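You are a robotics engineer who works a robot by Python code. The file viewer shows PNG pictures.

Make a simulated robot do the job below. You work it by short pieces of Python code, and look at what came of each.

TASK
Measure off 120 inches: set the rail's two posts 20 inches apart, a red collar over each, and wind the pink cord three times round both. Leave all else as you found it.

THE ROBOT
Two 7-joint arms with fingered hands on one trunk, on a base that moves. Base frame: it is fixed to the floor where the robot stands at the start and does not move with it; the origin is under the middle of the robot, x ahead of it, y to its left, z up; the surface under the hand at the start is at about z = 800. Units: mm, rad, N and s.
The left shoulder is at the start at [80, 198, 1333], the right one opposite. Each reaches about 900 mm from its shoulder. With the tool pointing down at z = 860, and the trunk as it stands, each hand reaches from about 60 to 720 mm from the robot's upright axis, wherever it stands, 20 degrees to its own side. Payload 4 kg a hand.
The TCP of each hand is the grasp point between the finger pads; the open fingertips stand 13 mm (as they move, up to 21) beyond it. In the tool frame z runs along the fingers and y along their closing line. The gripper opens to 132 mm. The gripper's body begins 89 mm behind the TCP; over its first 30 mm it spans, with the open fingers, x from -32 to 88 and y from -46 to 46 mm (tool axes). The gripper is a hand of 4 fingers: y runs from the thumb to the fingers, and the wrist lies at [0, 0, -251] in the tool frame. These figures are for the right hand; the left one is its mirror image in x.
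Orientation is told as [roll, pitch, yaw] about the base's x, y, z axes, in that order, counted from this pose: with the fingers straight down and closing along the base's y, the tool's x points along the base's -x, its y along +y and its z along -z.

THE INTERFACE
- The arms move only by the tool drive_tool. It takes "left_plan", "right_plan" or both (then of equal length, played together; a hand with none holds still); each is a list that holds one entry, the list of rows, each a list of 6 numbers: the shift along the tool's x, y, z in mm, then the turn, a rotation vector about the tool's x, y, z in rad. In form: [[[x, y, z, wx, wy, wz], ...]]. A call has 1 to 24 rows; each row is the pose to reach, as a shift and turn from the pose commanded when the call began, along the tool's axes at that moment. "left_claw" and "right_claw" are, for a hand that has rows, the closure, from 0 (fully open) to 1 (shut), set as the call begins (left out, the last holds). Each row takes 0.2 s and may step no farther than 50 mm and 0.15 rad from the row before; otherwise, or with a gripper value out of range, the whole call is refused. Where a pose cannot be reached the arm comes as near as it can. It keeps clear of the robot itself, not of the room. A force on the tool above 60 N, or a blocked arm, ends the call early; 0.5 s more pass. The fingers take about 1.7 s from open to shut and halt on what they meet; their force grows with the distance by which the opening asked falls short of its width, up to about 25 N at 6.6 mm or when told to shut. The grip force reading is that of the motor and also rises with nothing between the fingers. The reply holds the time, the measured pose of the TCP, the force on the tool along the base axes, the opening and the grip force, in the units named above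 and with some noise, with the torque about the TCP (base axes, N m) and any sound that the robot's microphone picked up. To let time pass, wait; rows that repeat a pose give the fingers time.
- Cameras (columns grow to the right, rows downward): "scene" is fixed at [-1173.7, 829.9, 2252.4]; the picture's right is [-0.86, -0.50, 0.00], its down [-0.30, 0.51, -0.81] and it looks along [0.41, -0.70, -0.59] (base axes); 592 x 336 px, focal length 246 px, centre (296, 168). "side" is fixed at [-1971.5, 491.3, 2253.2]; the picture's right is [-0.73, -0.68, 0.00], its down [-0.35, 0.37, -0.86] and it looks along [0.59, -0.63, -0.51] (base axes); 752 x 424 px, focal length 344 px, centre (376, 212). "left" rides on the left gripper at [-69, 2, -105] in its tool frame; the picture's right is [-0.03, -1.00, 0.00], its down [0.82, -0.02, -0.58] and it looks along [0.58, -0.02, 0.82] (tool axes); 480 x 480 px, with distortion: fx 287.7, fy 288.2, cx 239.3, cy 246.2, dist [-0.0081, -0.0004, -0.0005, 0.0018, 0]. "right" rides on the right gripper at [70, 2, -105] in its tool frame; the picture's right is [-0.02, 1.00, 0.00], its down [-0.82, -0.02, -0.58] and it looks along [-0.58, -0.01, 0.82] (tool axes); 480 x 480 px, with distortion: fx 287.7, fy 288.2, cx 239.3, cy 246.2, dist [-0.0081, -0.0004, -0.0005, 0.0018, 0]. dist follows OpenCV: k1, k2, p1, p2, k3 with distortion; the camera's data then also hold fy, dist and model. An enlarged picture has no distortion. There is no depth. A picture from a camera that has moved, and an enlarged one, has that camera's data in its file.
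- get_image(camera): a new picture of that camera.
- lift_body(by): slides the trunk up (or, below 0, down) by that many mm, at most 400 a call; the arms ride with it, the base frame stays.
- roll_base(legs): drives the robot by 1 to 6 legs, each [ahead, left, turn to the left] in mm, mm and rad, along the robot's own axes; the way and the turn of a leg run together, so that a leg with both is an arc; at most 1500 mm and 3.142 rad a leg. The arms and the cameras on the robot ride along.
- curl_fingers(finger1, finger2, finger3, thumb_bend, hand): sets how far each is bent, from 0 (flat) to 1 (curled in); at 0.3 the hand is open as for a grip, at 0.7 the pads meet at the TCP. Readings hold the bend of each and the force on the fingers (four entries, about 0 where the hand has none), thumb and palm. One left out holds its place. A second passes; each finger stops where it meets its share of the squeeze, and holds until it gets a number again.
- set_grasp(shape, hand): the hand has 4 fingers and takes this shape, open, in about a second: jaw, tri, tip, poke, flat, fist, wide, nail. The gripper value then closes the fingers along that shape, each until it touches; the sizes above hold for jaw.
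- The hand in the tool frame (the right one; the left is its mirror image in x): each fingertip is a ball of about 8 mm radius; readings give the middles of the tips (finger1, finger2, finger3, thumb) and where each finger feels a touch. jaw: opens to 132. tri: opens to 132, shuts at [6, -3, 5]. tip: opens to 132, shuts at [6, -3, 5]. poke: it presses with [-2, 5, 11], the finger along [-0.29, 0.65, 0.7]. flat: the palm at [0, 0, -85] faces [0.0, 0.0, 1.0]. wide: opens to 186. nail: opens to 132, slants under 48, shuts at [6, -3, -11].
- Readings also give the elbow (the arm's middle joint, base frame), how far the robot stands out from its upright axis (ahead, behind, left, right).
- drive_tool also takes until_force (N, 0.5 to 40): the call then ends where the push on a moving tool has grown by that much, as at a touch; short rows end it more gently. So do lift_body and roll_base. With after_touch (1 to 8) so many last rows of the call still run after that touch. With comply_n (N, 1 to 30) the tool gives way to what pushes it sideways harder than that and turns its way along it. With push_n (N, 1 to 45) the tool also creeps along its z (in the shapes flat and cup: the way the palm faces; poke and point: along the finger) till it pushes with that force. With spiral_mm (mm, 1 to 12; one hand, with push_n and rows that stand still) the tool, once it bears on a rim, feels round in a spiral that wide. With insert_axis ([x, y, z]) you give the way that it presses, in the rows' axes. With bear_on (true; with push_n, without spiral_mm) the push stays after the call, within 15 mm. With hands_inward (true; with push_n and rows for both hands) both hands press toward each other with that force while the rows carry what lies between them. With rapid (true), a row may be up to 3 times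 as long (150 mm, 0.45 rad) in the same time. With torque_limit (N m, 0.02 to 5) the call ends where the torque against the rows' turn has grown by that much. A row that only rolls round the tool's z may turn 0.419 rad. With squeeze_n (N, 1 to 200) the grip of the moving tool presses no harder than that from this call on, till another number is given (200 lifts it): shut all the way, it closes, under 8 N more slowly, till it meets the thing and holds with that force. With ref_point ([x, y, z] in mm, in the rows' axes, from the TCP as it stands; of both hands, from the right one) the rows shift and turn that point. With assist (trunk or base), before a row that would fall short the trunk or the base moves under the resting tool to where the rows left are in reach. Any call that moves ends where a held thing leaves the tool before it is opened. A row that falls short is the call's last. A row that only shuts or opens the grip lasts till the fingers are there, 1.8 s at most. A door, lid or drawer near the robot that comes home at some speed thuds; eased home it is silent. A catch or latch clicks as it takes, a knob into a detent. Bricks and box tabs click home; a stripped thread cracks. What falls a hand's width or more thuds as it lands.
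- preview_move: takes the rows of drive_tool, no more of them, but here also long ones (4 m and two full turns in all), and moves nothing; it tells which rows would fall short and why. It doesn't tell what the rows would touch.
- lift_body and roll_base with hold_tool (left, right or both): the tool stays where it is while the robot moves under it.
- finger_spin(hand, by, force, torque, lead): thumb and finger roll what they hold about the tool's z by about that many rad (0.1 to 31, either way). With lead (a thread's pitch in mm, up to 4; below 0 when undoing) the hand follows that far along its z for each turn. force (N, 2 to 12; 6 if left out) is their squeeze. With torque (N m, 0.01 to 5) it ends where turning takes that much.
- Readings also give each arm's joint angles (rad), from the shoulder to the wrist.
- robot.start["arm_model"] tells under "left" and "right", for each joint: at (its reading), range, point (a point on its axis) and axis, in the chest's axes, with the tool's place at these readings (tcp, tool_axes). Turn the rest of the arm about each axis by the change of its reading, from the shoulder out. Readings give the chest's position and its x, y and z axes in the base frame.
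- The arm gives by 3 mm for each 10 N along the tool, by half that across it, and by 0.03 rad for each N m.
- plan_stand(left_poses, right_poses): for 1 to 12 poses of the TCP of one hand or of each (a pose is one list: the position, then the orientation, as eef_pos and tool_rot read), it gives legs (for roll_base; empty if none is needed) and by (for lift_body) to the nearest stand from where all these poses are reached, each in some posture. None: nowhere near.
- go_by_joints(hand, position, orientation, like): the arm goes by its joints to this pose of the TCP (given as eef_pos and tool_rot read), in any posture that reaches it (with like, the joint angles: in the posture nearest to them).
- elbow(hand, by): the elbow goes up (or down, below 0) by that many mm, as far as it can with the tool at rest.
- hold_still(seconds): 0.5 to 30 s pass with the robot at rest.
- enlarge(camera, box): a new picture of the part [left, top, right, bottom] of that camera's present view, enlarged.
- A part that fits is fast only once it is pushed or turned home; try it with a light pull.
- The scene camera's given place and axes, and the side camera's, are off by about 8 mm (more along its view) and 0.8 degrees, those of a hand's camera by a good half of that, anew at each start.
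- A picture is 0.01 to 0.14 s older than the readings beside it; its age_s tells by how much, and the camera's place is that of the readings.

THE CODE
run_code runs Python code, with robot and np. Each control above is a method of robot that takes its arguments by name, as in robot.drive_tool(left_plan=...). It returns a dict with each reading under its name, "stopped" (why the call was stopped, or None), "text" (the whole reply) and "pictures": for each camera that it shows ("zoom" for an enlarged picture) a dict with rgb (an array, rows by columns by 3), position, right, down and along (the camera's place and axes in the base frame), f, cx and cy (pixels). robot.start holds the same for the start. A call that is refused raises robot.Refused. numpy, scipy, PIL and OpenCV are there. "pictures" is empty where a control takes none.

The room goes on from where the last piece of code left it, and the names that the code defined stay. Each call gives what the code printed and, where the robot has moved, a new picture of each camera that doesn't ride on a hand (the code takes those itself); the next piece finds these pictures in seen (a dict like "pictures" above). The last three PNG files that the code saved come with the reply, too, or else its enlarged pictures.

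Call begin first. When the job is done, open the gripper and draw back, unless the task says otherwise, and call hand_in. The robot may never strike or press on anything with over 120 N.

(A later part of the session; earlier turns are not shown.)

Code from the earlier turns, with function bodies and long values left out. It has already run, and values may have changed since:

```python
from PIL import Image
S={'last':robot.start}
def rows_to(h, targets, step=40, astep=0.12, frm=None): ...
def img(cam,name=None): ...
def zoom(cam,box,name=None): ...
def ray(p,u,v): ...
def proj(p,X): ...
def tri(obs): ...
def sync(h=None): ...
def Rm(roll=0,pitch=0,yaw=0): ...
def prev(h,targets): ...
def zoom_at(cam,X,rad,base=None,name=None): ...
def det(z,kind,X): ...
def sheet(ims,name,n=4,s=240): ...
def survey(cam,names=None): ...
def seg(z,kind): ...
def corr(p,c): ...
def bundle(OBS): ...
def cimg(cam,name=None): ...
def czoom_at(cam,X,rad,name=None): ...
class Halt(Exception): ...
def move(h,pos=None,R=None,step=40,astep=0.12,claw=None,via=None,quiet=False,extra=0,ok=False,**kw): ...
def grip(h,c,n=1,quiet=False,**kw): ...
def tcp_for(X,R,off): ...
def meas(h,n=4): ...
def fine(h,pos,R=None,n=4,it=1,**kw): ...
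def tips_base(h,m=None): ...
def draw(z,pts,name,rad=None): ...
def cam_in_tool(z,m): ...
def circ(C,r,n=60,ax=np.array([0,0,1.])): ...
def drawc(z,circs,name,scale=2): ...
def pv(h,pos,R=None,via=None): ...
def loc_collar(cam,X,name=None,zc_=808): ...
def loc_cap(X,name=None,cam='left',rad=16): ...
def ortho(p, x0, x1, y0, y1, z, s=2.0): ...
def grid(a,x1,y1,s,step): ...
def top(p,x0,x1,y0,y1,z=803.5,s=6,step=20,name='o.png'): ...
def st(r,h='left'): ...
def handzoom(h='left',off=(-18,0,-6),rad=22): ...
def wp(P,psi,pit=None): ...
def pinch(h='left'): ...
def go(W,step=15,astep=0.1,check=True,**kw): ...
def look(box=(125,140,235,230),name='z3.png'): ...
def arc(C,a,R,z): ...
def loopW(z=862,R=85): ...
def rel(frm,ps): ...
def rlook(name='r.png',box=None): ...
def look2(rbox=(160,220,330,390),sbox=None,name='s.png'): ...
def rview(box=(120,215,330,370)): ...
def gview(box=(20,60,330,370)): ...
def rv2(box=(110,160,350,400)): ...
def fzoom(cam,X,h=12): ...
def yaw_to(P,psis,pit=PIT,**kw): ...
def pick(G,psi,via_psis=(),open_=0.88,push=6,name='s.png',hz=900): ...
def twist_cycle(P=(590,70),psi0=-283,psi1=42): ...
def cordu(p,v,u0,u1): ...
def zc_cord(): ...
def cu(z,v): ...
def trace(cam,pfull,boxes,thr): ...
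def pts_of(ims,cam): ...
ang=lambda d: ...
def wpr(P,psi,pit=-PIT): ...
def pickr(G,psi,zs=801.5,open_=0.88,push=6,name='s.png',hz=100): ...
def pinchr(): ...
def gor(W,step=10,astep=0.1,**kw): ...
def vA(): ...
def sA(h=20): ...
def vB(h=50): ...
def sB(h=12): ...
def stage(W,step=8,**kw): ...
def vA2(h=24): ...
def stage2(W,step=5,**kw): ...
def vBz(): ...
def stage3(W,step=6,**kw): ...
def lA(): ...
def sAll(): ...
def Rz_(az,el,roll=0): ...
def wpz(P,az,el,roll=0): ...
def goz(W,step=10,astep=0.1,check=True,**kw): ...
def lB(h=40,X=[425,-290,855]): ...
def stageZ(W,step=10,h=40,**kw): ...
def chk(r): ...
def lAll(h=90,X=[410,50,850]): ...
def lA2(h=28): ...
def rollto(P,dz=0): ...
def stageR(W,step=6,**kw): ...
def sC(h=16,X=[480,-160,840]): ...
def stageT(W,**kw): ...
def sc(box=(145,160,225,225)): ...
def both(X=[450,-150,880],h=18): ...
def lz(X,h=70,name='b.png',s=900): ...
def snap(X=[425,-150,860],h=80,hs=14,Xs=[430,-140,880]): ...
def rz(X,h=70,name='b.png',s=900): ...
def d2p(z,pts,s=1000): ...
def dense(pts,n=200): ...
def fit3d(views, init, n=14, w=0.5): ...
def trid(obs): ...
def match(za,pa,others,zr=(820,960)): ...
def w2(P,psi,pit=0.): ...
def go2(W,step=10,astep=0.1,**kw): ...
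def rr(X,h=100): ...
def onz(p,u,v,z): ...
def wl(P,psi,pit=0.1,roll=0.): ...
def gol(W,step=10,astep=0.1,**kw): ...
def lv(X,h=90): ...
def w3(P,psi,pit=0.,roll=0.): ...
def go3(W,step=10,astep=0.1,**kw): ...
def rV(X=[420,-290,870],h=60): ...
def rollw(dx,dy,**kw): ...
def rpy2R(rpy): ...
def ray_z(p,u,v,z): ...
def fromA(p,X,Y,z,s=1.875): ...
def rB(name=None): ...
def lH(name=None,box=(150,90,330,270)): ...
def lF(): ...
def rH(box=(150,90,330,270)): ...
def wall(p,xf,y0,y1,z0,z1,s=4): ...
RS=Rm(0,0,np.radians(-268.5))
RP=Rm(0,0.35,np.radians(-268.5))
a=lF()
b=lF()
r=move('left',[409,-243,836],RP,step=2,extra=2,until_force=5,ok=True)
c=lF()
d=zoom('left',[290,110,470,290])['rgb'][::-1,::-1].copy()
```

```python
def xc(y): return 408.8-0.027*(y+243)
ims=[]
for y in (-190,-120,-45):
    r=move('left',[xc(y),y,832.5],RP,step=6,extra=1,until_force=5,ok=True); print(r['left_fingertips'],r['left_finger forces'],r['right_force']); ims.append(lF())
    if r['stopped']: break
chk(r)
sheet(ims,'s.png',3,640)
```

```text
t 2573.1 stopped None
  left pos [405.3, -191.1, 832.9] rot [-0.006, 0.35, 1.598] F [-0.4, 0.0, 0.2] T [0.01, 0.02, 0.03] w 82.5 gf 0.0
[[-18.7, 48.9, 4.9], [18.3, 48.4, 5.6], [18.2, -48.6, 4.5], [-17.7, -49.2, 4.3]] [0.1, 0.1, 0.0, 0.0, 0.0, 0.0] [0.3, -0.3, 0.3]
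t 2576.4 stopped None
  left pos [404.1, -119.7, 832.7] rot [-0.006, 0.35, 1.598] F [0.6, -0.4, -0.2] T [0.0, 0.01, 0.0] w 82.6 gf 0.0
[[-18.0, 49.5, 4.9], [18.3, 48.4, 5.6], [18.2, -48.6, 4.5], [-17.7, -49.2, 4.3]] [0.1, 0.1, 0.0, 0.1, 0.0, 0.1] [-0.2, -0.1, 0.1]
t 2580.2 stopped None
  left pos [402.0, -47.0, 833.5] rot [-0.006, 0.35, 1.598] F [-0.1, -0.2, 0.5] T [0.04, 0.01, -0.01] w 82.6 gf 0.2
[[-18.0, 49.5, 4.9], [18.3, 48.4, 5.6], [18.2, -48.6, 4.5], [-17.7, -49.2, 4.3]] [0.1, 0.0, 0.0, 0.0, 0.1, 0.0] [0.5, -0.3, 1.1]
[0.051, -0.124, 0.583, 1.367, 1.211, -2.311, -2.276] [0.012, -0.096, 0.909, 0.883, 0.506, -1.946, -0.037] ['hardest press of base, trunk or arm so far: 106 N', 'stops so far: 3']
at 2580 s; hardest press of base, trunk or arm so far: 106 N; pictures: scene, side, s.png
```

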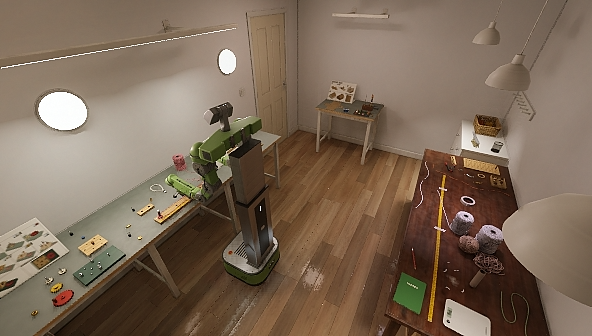

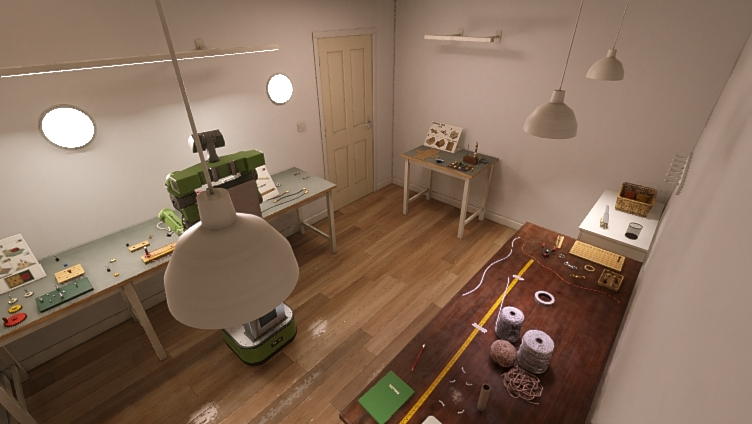

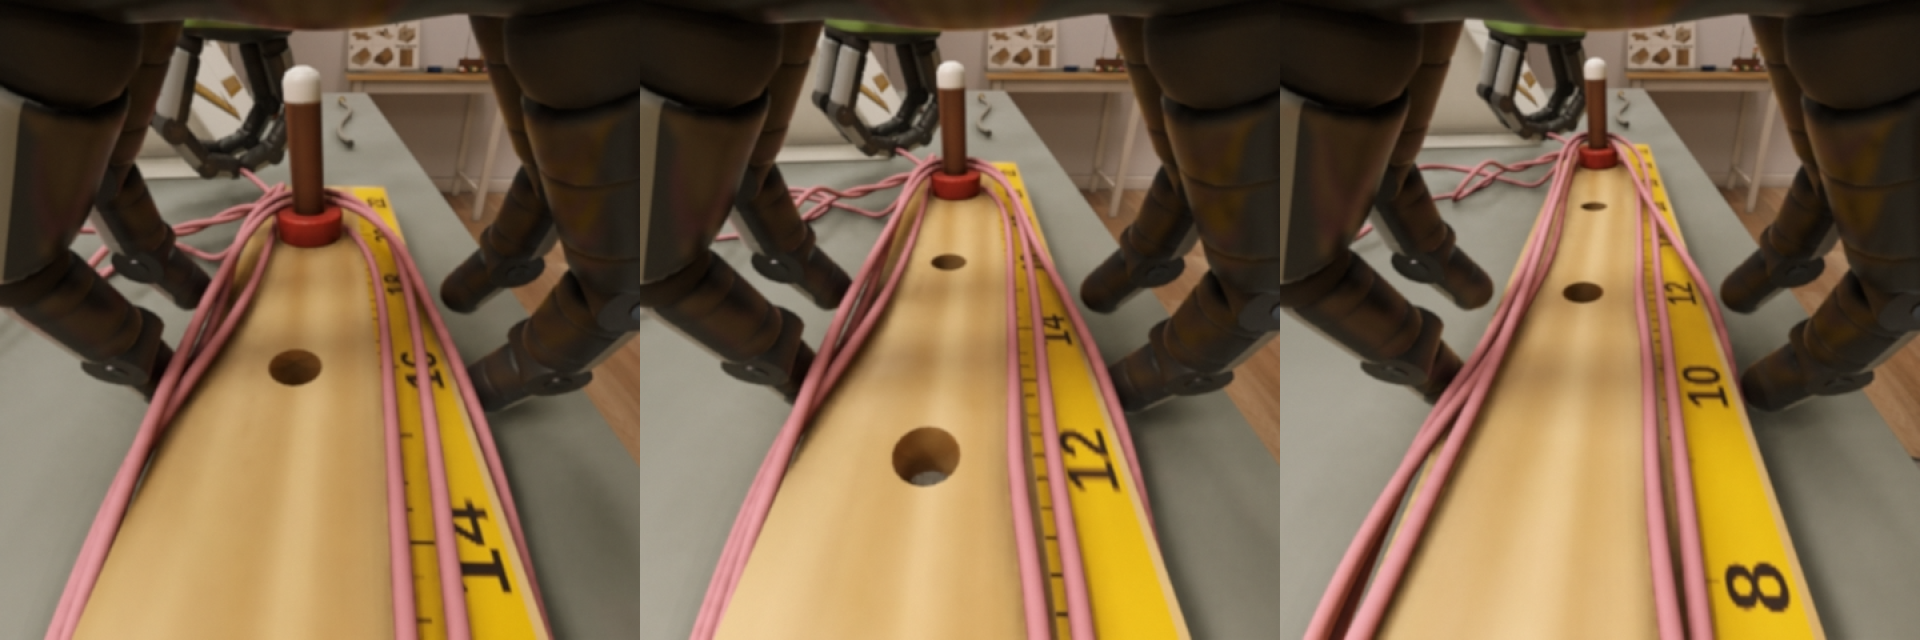

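```python
a=zoom('left',[30,120,210,300])['rgb'][::-1,::-1].copy()
r=move('left',[xc(-45)+1,-45,832],RP,step=1,claw=0.43,squeeze_n=2,extra=6); print(r['left_fingertips'],r['left_finger forces'])
r=move('left',[xc(-45)+1,-45,846],RP,step=2,extra=2,until_force=6,ok=True); print(r['left_fingertips'],r['left_finger forces'])
b=lF(); c=sC(24,[400,20,830])
sheet([a,b,c],'s.png',3,640)
```

```text
t 2582.0 stopped None
  left pos [402.4, -47.0, 833.2] rot [-0.004, 0.35, 1.598] F [-1.8, -0.1, 1.0] T [-0.05, 0.05, -0.04] w 77.1 gf 1.6
[[-18.1, 49.5, 4.5], [18.6, 46.0, 4.4], [18.0, -42.9, 5.0], [-18.0, -47.1, 5.6]] [0.1, 0.0, 0.0, 0.0, 2.4, 0.0]
t 2584.1 stopped None
  left pos [404.4, -45.2, 847.6] rot [-0.006, 0.35, 1.598] F [0.2, 0.3, -0.3] T [0.0, 0.01, 0.01] w 71.3 gf 0.5
[[-18.3, 43.0, 5.3], [17.6, 42.2, 4.3], [17.6, -42.2, 3.7], [-17.6, -44.1, 5.0]] [0.1, 0.0, 0.0, 0.0, 0.0, 0.1]
at 2584 s; hardest press of base, trunk or arm so far: 106 N; pictures: scene, side, s.png
```

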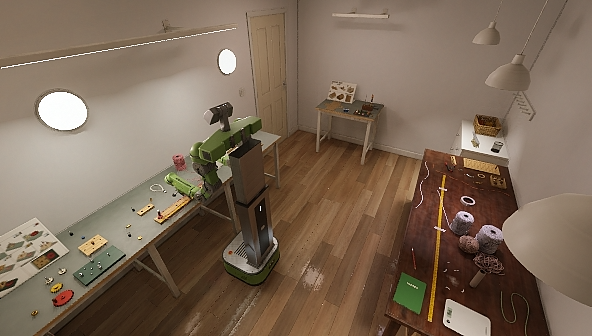

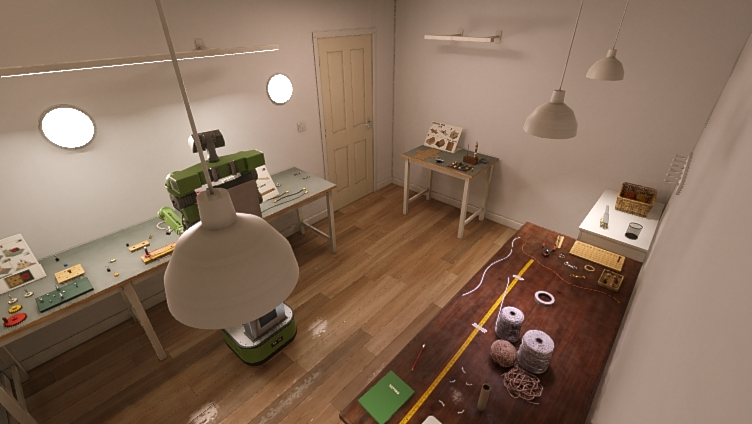

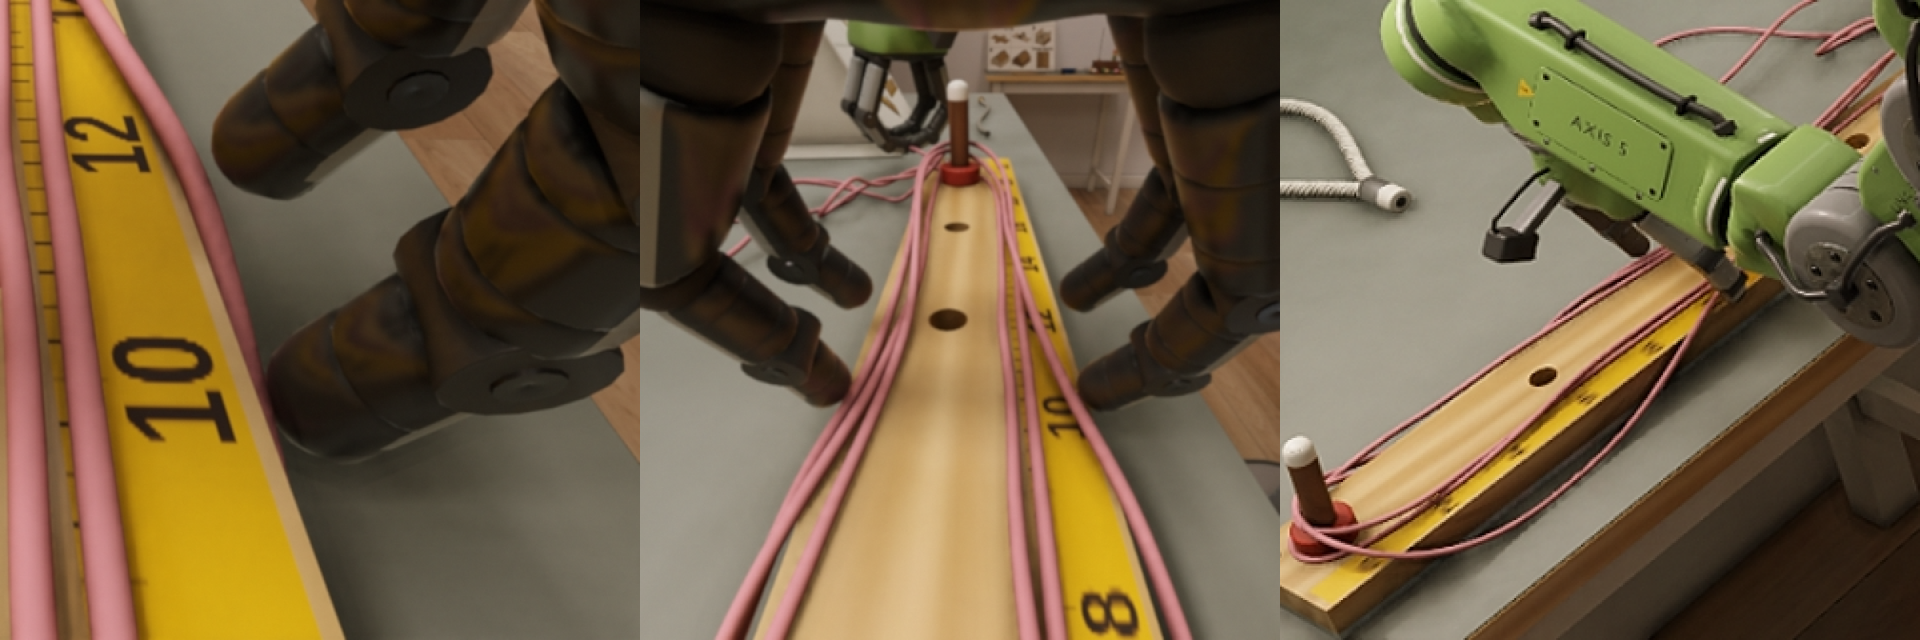

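```python
def xc(y): return 402.8-0.027*(y+45)
grip('left',0.33,n=3,quiet=True,squeeze_n=2)
r=move('left',[xc(-50),-50,832],RP,step=3,until_force=4,ok=True,quiet=True)
r=move('left',[xc(-50),-50,832],RP,claw=0.39,squeeze_n=1.5,extra=4); print(r['left_fingertips'],r['left_finger forces'])
ims=[]
R2=Rm(0,0.18,np.radians(-268.5)); R3=Rm(0,0.03,np.radians(-268.5))
for y,z,R in ((10,832,RP),(70,829,R2)):
    r=move('left',[xc(y),y,z],R,step=6,astep=0.03,extra=1,until_force=5,ok=True); print(r['left_fingertips'],r['left_finger forces']); ims.append(lF())
    if r['stopped']: break
chk(r)
sheet(ims+[sC(22,[400,130,830])],'s.png',3,640)
```

```text
t 2589.1 stopped None
  left pos [401.5, -49.5, 833.0] rot [-0.006, 0.35, 1.598] F [0.7, -0.8, 0.2] T [-0.01, -0.03, -0.02] w 80.4 gf 0.0
[[-17.7, 48.7, 5.4], [18.3, 48.7, 5.1], [16.8, -48.9, 5.3], [-18.0, -48.8, 4.8]] [0.1, 0.0, 0.0, 0.0, 0.7, 0.1]
t 2592.1 stopped None
  left pos [401.6, 9.4, 832.5] rot [-0.006, 0.35, 1.597] F [0.8, -1.0, 0.5] T [-0.01, -0.03, -0.01] w 81.5 gf 0.0
[[-17.7, 48.7, 5.4], [18.3, 48.7, 5.1], [16.8, -48.9, 5.3], [-18.3, -47.3, 4.8]] [0.0, 0.0, 0.1, 0.0, 0.8, 0.0]
t 2595.3 stopped None
  left pos [397.3, 70.0, 828.7] rot [-0.004, 0.185, 1.596] F [1.6, 0.9, 0.5] T [-0.01, 0.01, -0.02] w 80.8 gf 0.1
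[[-17.7, 48.7, 5.4], [18.3, 48.7, 5.1], [16.8, -48.9, 5.3], [-19.2, -48.0, 4.9]] [0.0, 0.0, 0.2, 0.0, 1.1, 0.0]
[0.239, -0.072, 0.567, 1.344, 1.1, -2.398, -2.445] [0.012, -0.096, 0.909, 0.883, 0.506, -1.948, -0.037] ['hardest press of base, trunk or arm so far: 106 N', 'stops so far: 3']
at 2595 s; hardest press of base, trunk or arm so far: 106 N; pictures: scene, side, s.png
```

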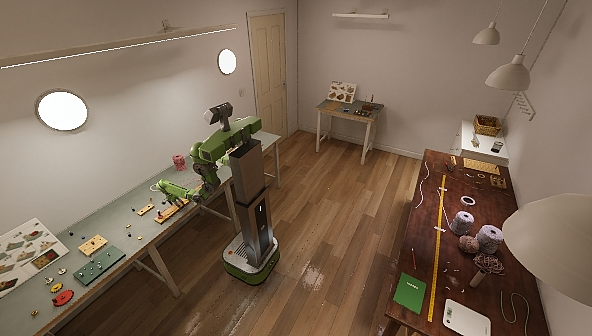

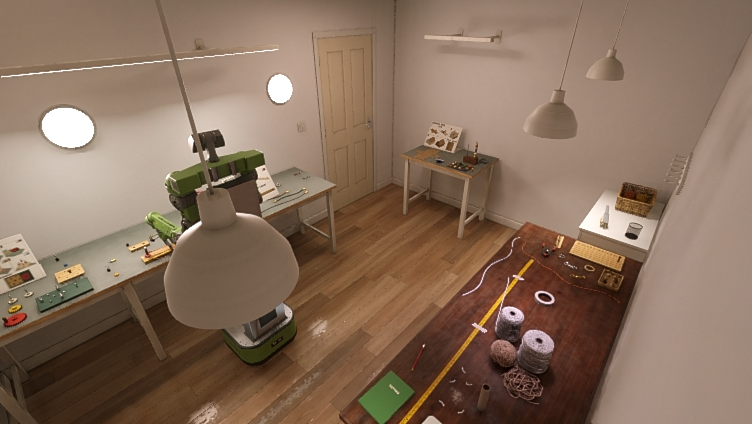

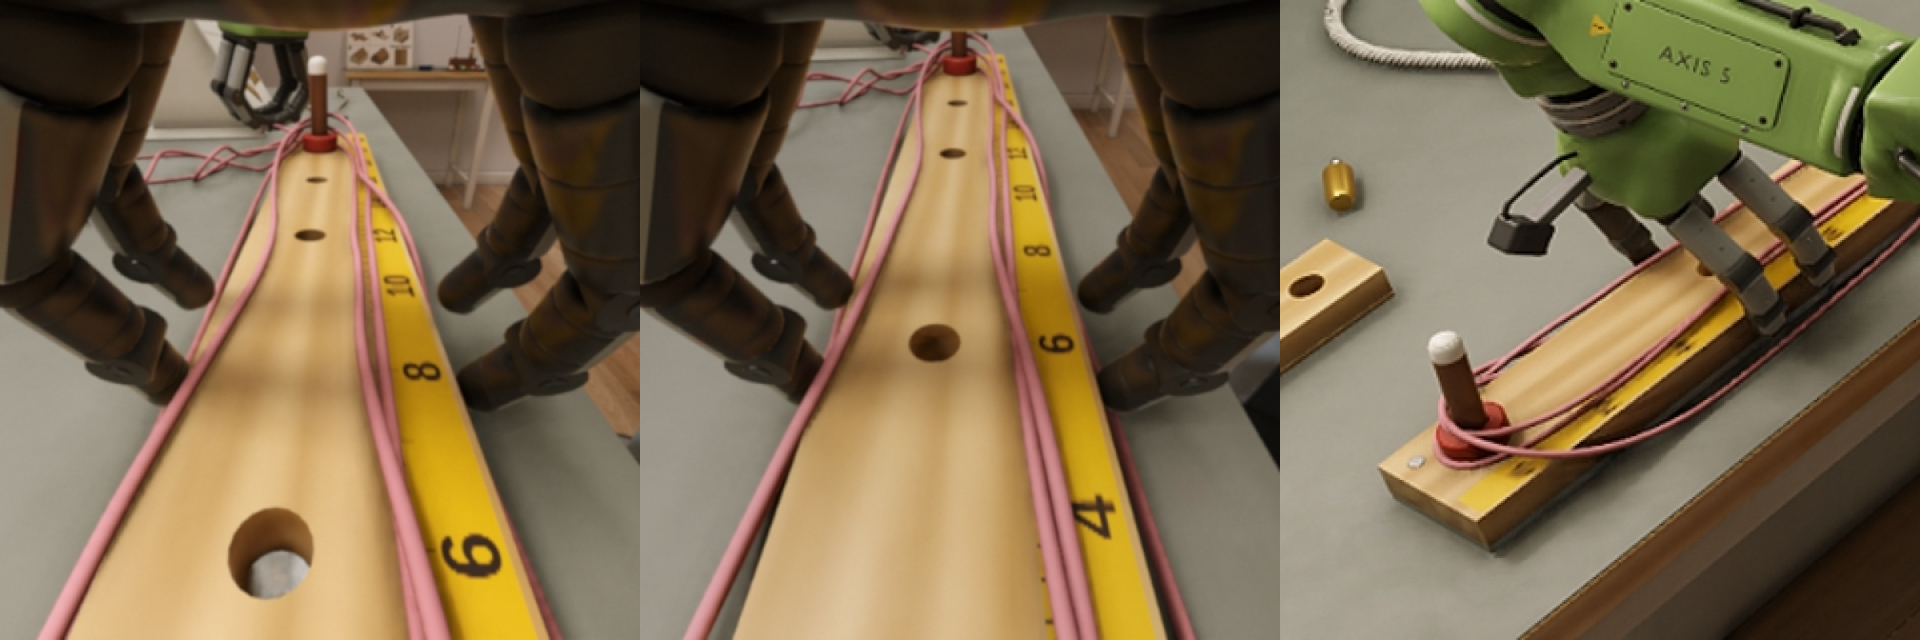

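```python
r=move('left',[xc(70),70,843.3],R2,step=2,extra=1,until_force=5,ok=True)
r=move('left',[xc(70)-16,70,843],R2,step=2,extra=1,until_force=5,ok=True); a=lF()
r=move('left',[xc(70)-14,70,875],R2,step=8,claw=0.18,quiet=True)
r=move('left',[411,-236,875],RP,step=20,astep=0.05,quiet=True); b=lF()
r=move('left',[411,-243,822.5],RP,step=6,until_force=4,extra=1); chk(r)
r=move('left',[409.5,-243,822.3],RP,step=1,claw=0.39,squeeze_n=2,extra=9); print(r['left_fingertips'],r['left_finger forces'])
r=move('left',[409.3,-243,834],RP,step=2,extra=2,until_force=5,ok=True); print(r['left_fingertips'],r['left_finger forces']); c=lF()
sheet([a,b,c],'s.png',3,640)
```

```text
t 2597.3 stopped None
  left pos [398.7, 69.9, 843.8] rot [-0.004, 0.185, 1.596] F [0.5, 0.7, -0.9] T [0.0, -0.01, 0.01] w 80.8 gf 0.1
t 2600.3 stopped None
  left pos [383.1, 69.4, 843.7] rot [-0.004, 0.185, 1.596] F [0.3, 0.3, 0.2] T [0.0, -0.03, 0.02] w 80.8 gf 0.0
t 2608.4 stopped None
  left pos [410.8, -243.0, 823.6] rot [-0.004, 0.348, 1.593] F [0.6, 0.4, 0.1] T [0.03, 0.01, 0.02] w 106.2 gf 0.0
[-0.429, -0.005, 0.581, 1.194, 0.972, -1.986, -2.047] [0.012, -0.099, 0.922, 0.887, 0.515, -1.962, -0.03] ['hardest press of base, trunk or arm so far: 106 N', 'stops so far: 3']
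t 2611.8 stopped None
  left pos [410.5, -243.1, 822.9] rot [-0.006, 0.348, 1.593] F [0.9, -0.1, 0.1] T [0.03, 0.02, 0.03] w 79.9 gf 0.0
[[-18.1, 47.1, 5.1], [17.7, 47.0, 4.8], [17.9, -47.2, 4.8], [-17.5, -50.3, 5.1]] [1.2, 0.7, 1.2, 0.0, 0.0, 0.0]
t 2613.9 stopped None
  left pos [407.4, -244.1, 834.6] rot [-0.006, 0.348, 1.593] F [-0.1, 0.9, -0.4] T [0.01, -0.01, 0.02] w 77.6 gf 0.8
[[-18.1, 47.1, 5.1], [18.4, 45.5, 5.3], [18.1, -45.0, 5.4], [-18.3, -47.8, 4.9]] [0.7, 0.0, 0.0, 0.1, 0.2, 0.0]
at 2614 s; hardest press of base, trunk or arm so far: 106 N; pictures: scene, side, s.png
```

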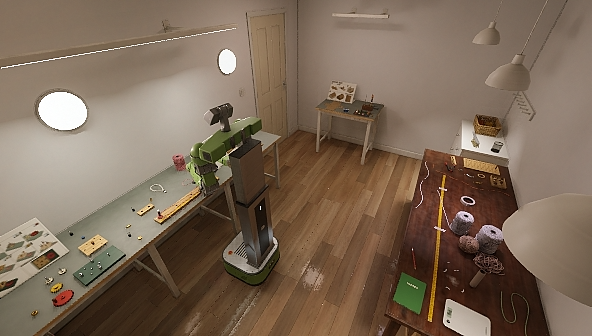

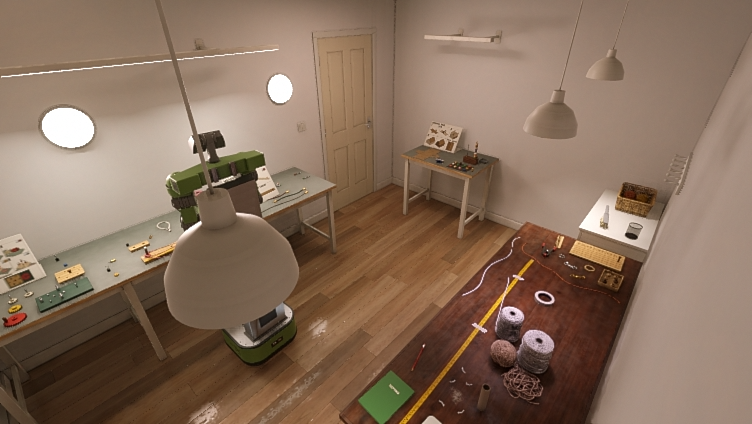

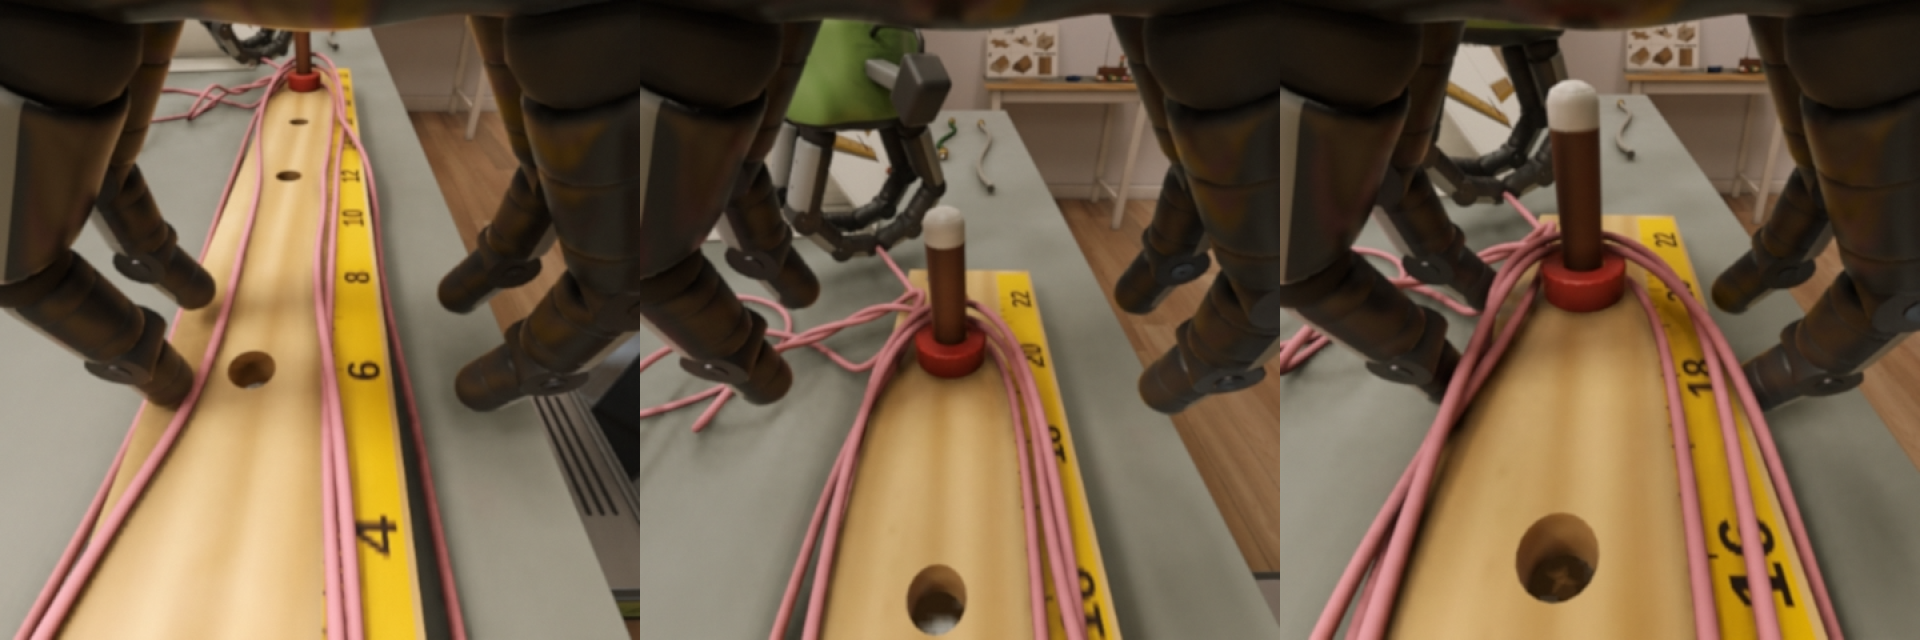

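```python
def xc(y): return 403.3-0.027*(y+45)
ims=[]
r=move('left',[xc(-235),-235,832],RP,step=3,claw=0.40,squeeze_n=1.5,quiet=True,extra=2)
for y in (-130,-50,20):
    r=move('left',[xc(y),y,832],RP,step=6,extra=1,until_force=5,ok=True); print(r['left_fingertips'],r['left_finger forces']); ims.append(lF())
    if r['stopped']: break
chk(r)
sheet(ims,'s.png',3,640)
```

```text
t 2619.9 stopped None
  left pos [405.1, -130.9, 831.4] rot [-0.006, 0.348, 1.592] F [1.0, -0.6, 1.7] T [-0.03, -0.01, 0.0] w 79.7 gf 0.1
[[-17.8, 48.1, 4.8], [18.3, 47.5, 4.9], [18.4, -47.0, 4.5], [-18.9, -46.8, 6.4]] [0.0, 0.1, 0.0, 0.0, 0.9, 0.0]
t 2624.3 stopped None
  left pos [403.7, -51.6, 833.5] rot [-0.004, 0.348, 1.593] F [1.0, 0.6, -0.6] T [-0.01, -0.02, -0.01] w 78.8 gf 0.1
[[-17.8, 48.1, 4.8], [18.3, 47.5, 4.9], [18.4, -47.0, 4.5], [-18.2, -47.8, 5.7]] [0.1, 0.0, 0.0, 0.0, 1.0, 0.1]
t 2627.4 stopped None
  left pos [401.4, 18.6, 832.7] rot [-0.004, 0.351, 1.593] F [1.8, -0.3, 0.3] T [-0.05, 0.0, -0.08] w 79.6 gf 0.1
[[-17.8, 48.1, 4.8], [18.3, 47.5, 4.9], [18.4, -47.0, 4.5], [-19.2, -47.8, 5.8]] [0.1, 0.1, 0.0, 0.1, 1.8, 0.0]
[0.211, -0.143, 0.702, 1.244, 1.248, -2.372, -2.4] [0.012, -0.099, 0.922, 0.887, 0.515, -1.962, -0.03] ['hardest press of base, trunk or arm so far: 106 N', 'stops so far: 3']
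at 2627 s; hardest press of base, trunk or arm so far: 106 N; pictures: scene, side, s.png
```

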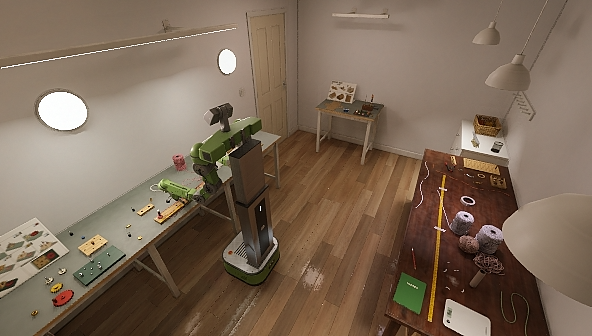

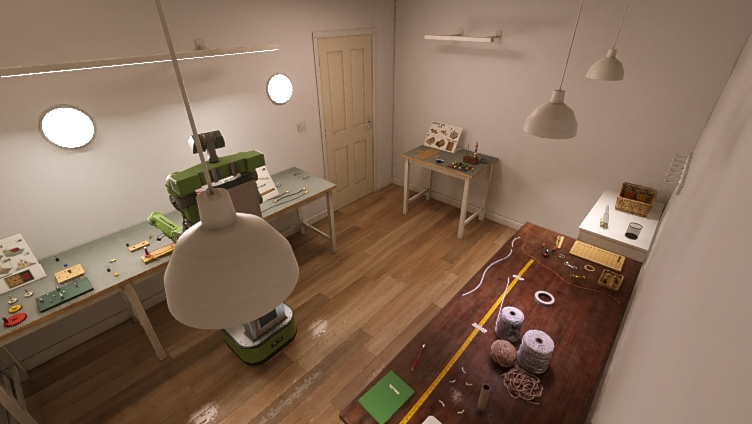

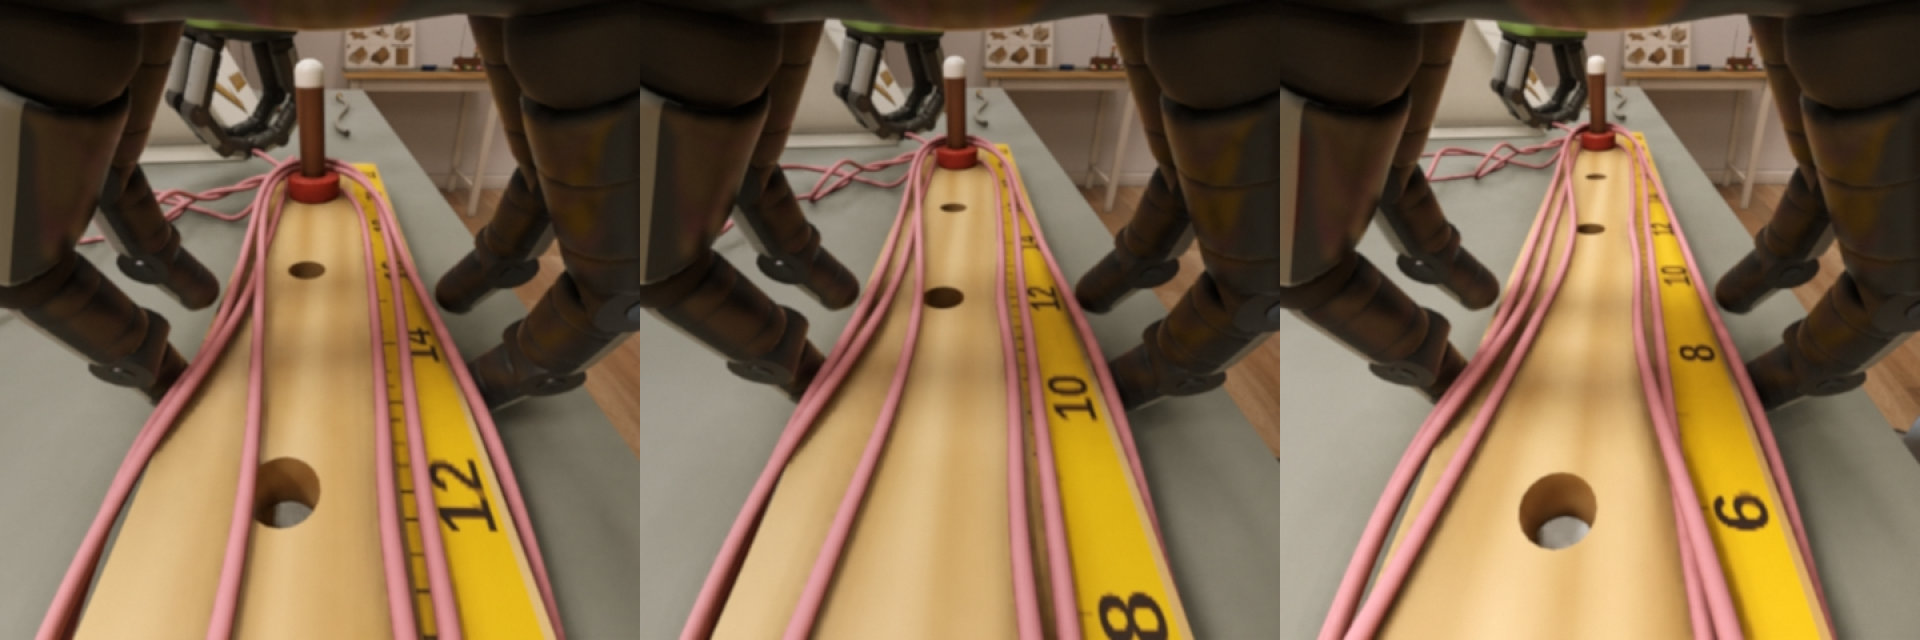

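```python
ims=[]
r=move('left',[xc(20),20,845],RP,step=2,extra=1,claw=0.44,squeeze_n=2,until_force=6,ok=True)
for c,z in ((0.5,843.5),(0.55,839.5),(0.6,835.5),(0.66,832.5)):
    r=grip('left',c,n=2,quiet=True,squeeze_n=4)
    r=move('left',[xc(20),20,z],RP,step=2,extra=1,until_force=2.5,ok=True); print(r['left_fingertips'],r['left_finger forces'])
    if c in (0.5,0.66): ims.append(lF())
sheet(ims+[sC(26,[400,80,830])],'s.png',3,640)
```

```text
t 2629.5 stopped None
  left pos [399.6, 19.7, 845.2] rot [-0.006, 0.349, 1.595] F [-0.2, -0.9, 0.3] T [0.02, 0.02, 0.0] w 71.6 gf 0.8
t 2631.0 stopped None
  left pos [400.1, 18.2, 845.3] rot [-0.004, 0.351, 1.595] F [-1.5, -0.6, 0.9] T [-0.02, 0.04, 0.03] w 70.0 gf 3.8
[[-18.4, 37.9, 4.6], [18.0, 34.6, 4.6], [17.7, -35.4, 3.0], [-18.7, -38.7, 5.0]] [1.5, 0.0, 0.1, 0.0, 0.4, 0.1]
STOP stopped in row 3 (left hand): the force on the tool changed by as much as was asked; the commanded pose now lies on the row's line, as far along as the tool got
t 2632.7 stopped stopped in row 3 (left hand): the force on the tool changed by as much as was asked; the commanded pose now lies on the row's line, as far along as the tool got
  left pos [400.0, 17.8, 845.1] rot [-0.004, 0.349, 1.595] F [-0.9, 1.3, 0.1] T [0.01, -0.01, 0.04] w 69.9 gf 4.2
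[[-18.0, 38.4, 3.3], [18.0, 34.6, 4.6], [17.7, -35.4, 3.0], [-18.7, -38.7, 5.0]] [1.2, 0.0, 0.0, 0.0, 0.6, 0.1]
STOP stopped in row 2 (left hand): the force on the tool changed by as much as was asked; the commanded pose now lies on the row's line, as far along as the tool got
t 2634.2 stopped stopped in row 2 (left hand): the force on the tool changed by as much as was asked; the commanded pose now lies on the row's line, as far along as the tool got
  left pos [400.0, 18.1, 845.2] rot [-0.002, 0.349, 1.596] F [-0.6, -0.4, 0.5] T [-0.02, 0.0, 0.0] w 69.9 gf 4.2
[[-18.2, 38.0, 4.0], [18.0, 34.6, 4.6], [17.7, -35.4, 3.0], [-17.5, -38.8, 5.2]] [1.3, 0.1, 0.0, 0.0, 0.5, 0.1]
STOP stopped in row 3 (left hand): the force on the tool changed by as much as was asked; the commanded pose now lies on the row's line, as far along as the tool got
t 2635.7 stopped stopped in row 3 (left hand): the force on the tool changed by as much as was asked; the commanded pose now lies on the row's line, as far along as the tool got
  left pos [400.3, 19.1, 843.0] rot [-0.002, 0.349, 1.596] F [-1.3, -0.8, -0.5] T [0.0, 0.04, 0.0] w 68.0 gf 4.2
[[-17.6, 38.8, 3.2], [17.9, 35.5, 1.8], [17.3, -34.1, 2.4], [-18.3, -37.7, 2.8]] [2.0, 0.0, 0.0, 0.0, 0.9, 0.1]
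at 2636 s; hardest press of base, trunk or arm so far: 106 N; pictures: scene, side, s.png
```

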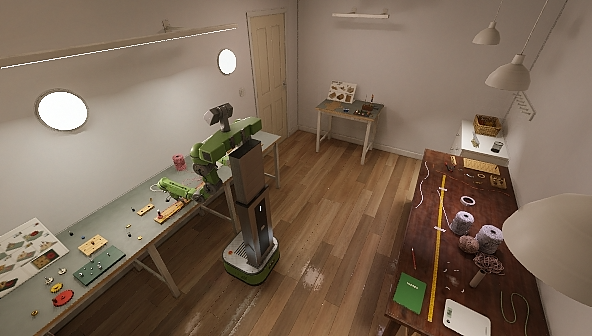

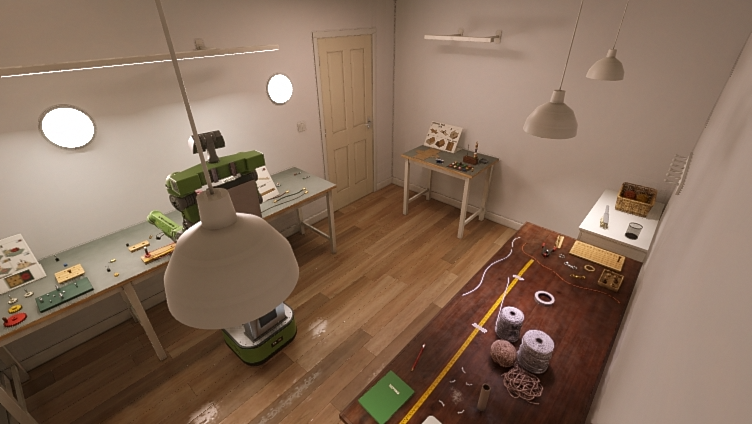

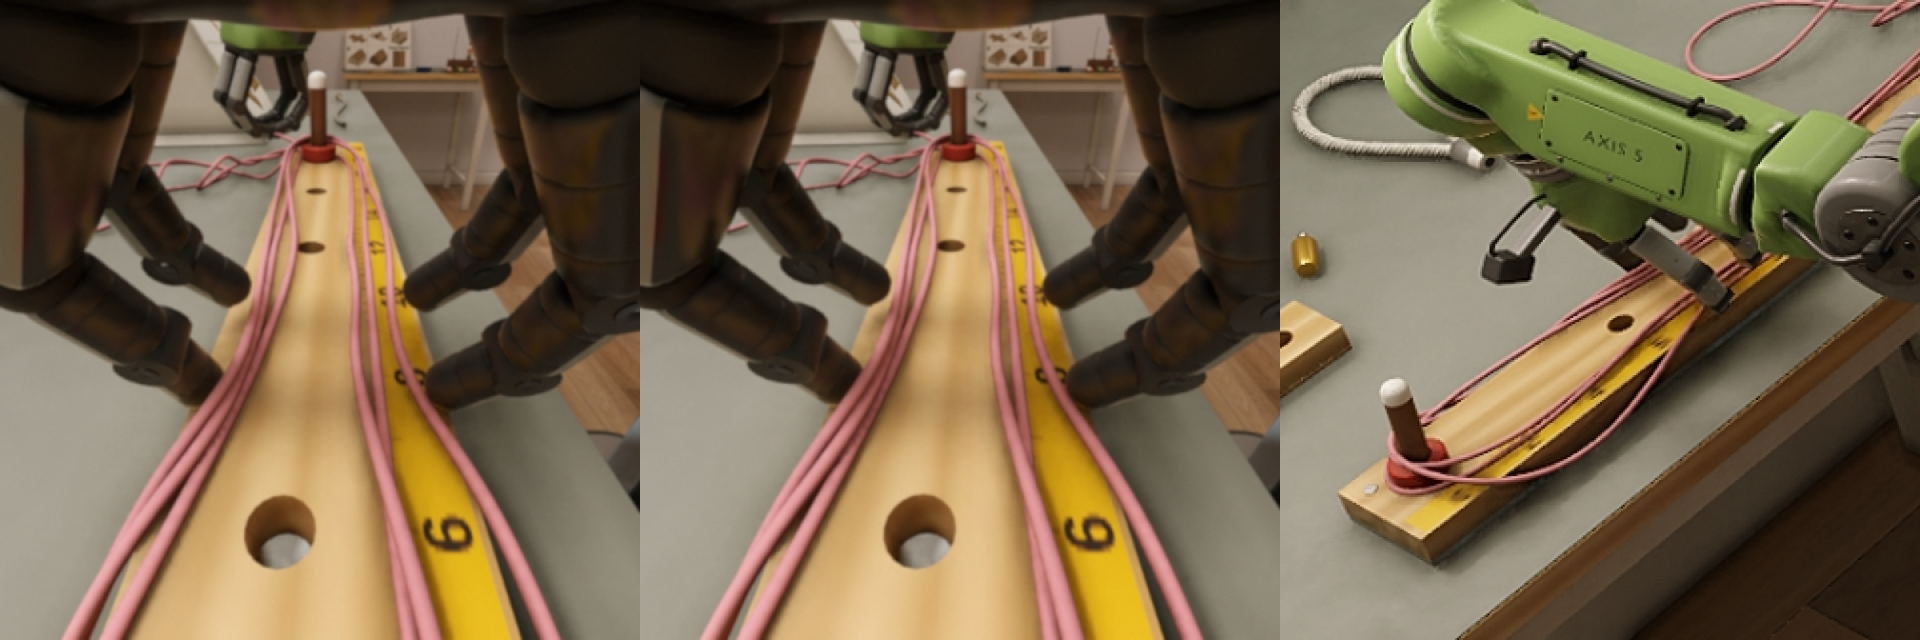

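```python
r=grip('left',0.52,n=2,quiet=True,squeeze_n=2)
r=move('left',[xc(20),20,847.5],RP,step=1.5,extra=2); print(r['left_fingertips'],r['left_finger forces'])
ims=[]
for c in (0.55,0.59,0.63,0.67):
    r=grip('left',c,n=3,quiet=True,squeeze_n=4)
    tz=np.array(r['left_fingertips'])[[0,3],2].max()
    z=826.5+1.5+8+6.2+tz*0.94
    r=move('left',[xc(20),20,z],RP,step=2,extra=1,until_force=2.5,ok=True); print(z,r['left_fingertips'],r['left_finger forces'])
    if c in (0.59,0.67): ims.append(lF())
sheet(ims+[sC(26,[400,80,830])],'s.png',3,640)
```

```text
STOP stopped in row 6 (left hand): the held thing left the tool; the commanded pose is now the measured one
t 2638.4 stopped stopped in row 6 (left hand): the held thing left the tool; the commanded pose is now the measured one
  left pos [400.6, 20.6, 846.8] rot [-0.005, 0.351, 1.592] F [0.1, -0.2, 0.1] T [0.01, -0.02, 0.01] w 63.3 gf 0.0
Traceback (most recent call last):
  File "code360", line 2, in <module>
    r=move('left',[xc(20),20,847.5],RP,step=1.5,extra=2); print(r['left_fingertips'],r['left_finger forces'])
  File "code14", line 19, in move
    if bad and not ok: raise Halt(r['stopped'])
                       ^^^^^^^^^^^^^^^^^^^^^^^^
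Halt: stopped in row 6 (left hand): the held thing left the tool; the commanded pose is now the measured one
at 2638 s; hardest press of base, trunk or arm so far: 106 N; pictures: scene, side
```

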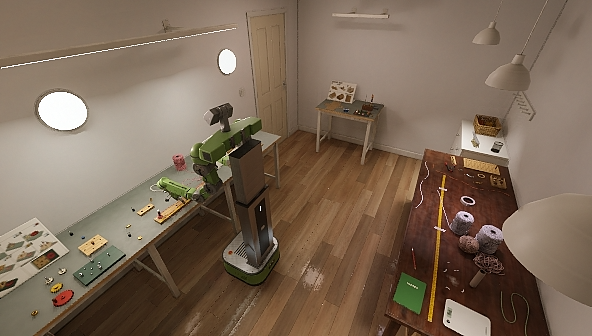

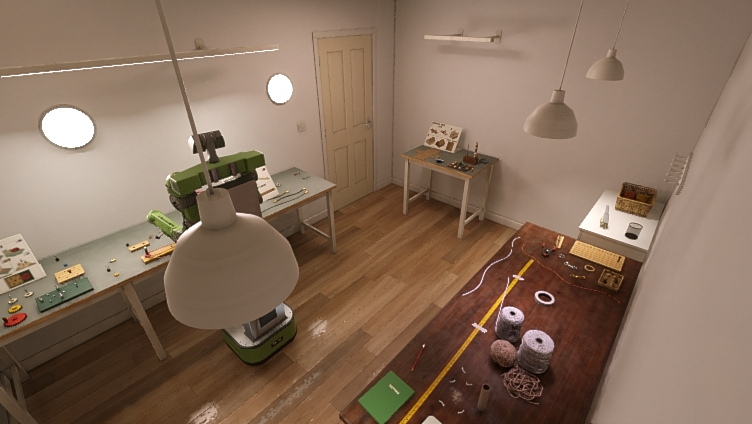

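```python
print(S['last']['left_fingertips'])
a=lF(); b=zoom('left',[120,90,360,330])['rgb'][::-1,::-1].copy()
sheet([a,b],'s.png',2,800)
```

```text
[[-18.0, 40.5, 0.3], [18.6, 40.3, -0.4], [18.3, -40.4, 0.4], [-18.1, -40.4, 0.5]]
at 2639 s; hardest press of base, trunk or arm so far: 106 N; pictures: s.png
```

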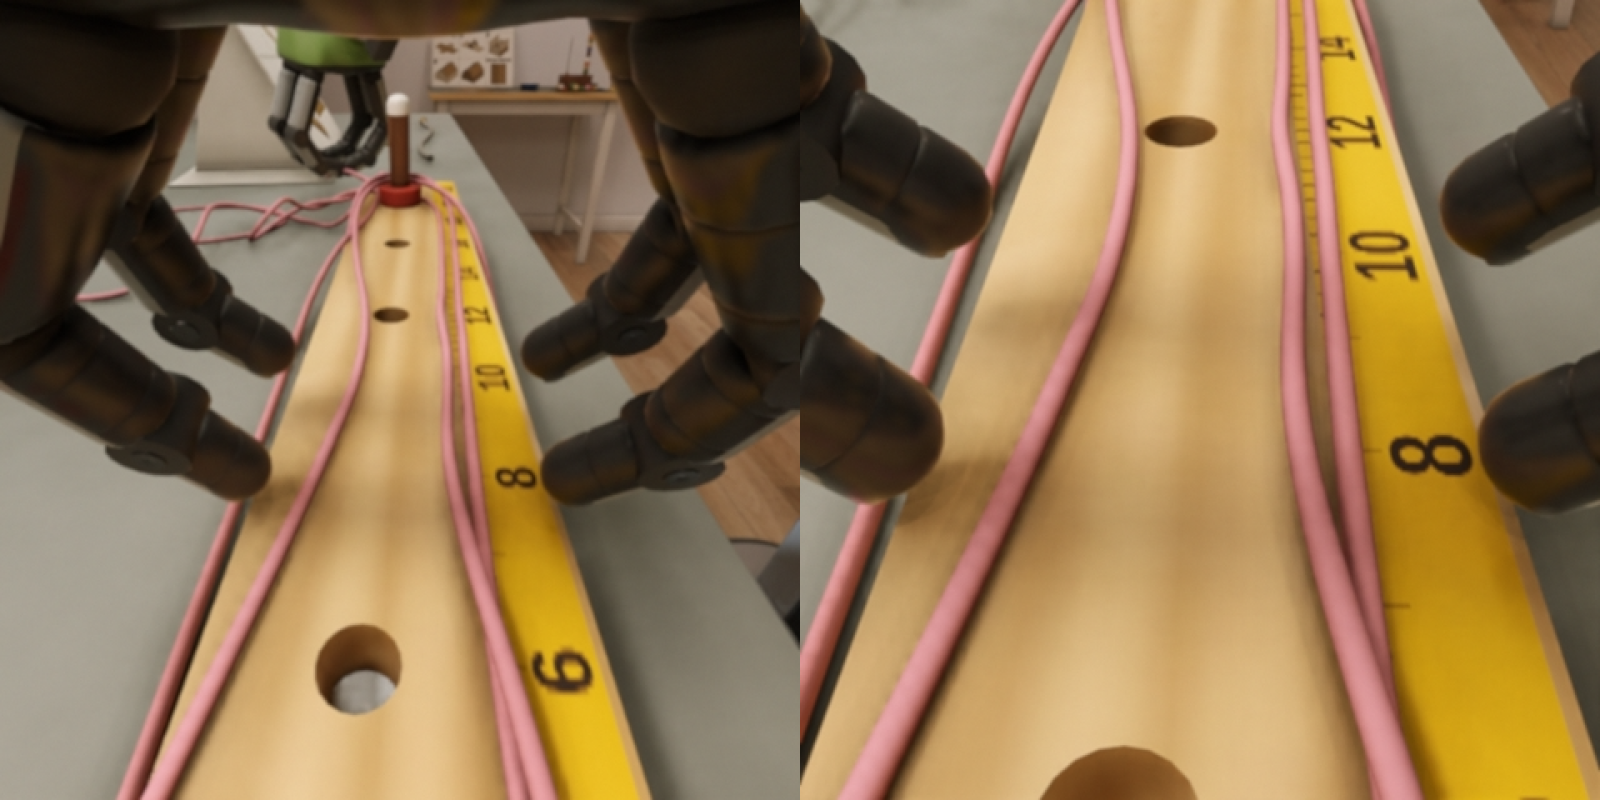

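```python
r=move('left',[402,20,900],RP,step=12,claw=0.3,squeeze_n=200,quiet=True)
r=go([([500,-150,935],-270,0.1)],step=20,claw=0.0); chk(r)
pA=cimg('left'); a=top(pA,420,620,-340,-160,z=815,s=5,name='o.png')
r=go([([540,-190,930],-235,0.0)],step=15); chk(r)
pB=cimg('left')
ims=[]
for z in (806,816,826):
    a=ortho(pA,470,590,-310,-190,z,5); b=ortho(pB,470,590,-310,-190,z,5)
    ims.append(grid((a.astype(float)*0.5+b*0.5).astype(np.uint8),590,-190,5,20))
sheet(ims,'s.png',3,600); Image.fromarray(lF()).resize((900,900)).save('a.png')
```

```text
preview: every row is in reach
pinch [ 500.304 -150.784  935.496] F [0.46, 0.19, 0.05] [-0.4, -1.1, -0.1] gf 0.1 j [-0.339, 0.278, 0.784, 0.862, 1.025, -2.423, -1.89]
[-0.339, 0.278, 0.784, 0.862, 1.025, -2.423, -1.89] [0.012, -0.101, 0.923, 0.888, 0.515, -1.963, -0.03] ['hardest press of base, trunk or arm so far: 106 N', 'stops so far: 3']
preview: every row is in reach
pinch [ 541.805 -188.61   929.992] F [0.09, 0.06, 0.01] [0.6, 0.4, 0.8] gf 0.0 j [-0.417, 0.648, 0.541, 0.555, 0.752, -2.168, -1.408]
[-0.417, 0.648, 0.541, 0.555, 0.752, -2.168, -1.408] [0.012, -0.103, 0.923, 0.888, 0.515, -1.963, -0.03] ['hardest press of base, trunk or arm so far: 106 N', 'stops so far: 3']
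at 2646 s; hardest press of base, trunk or arm so far: 106 N; pictures: scene, side, o.png, s.png, a.png
```

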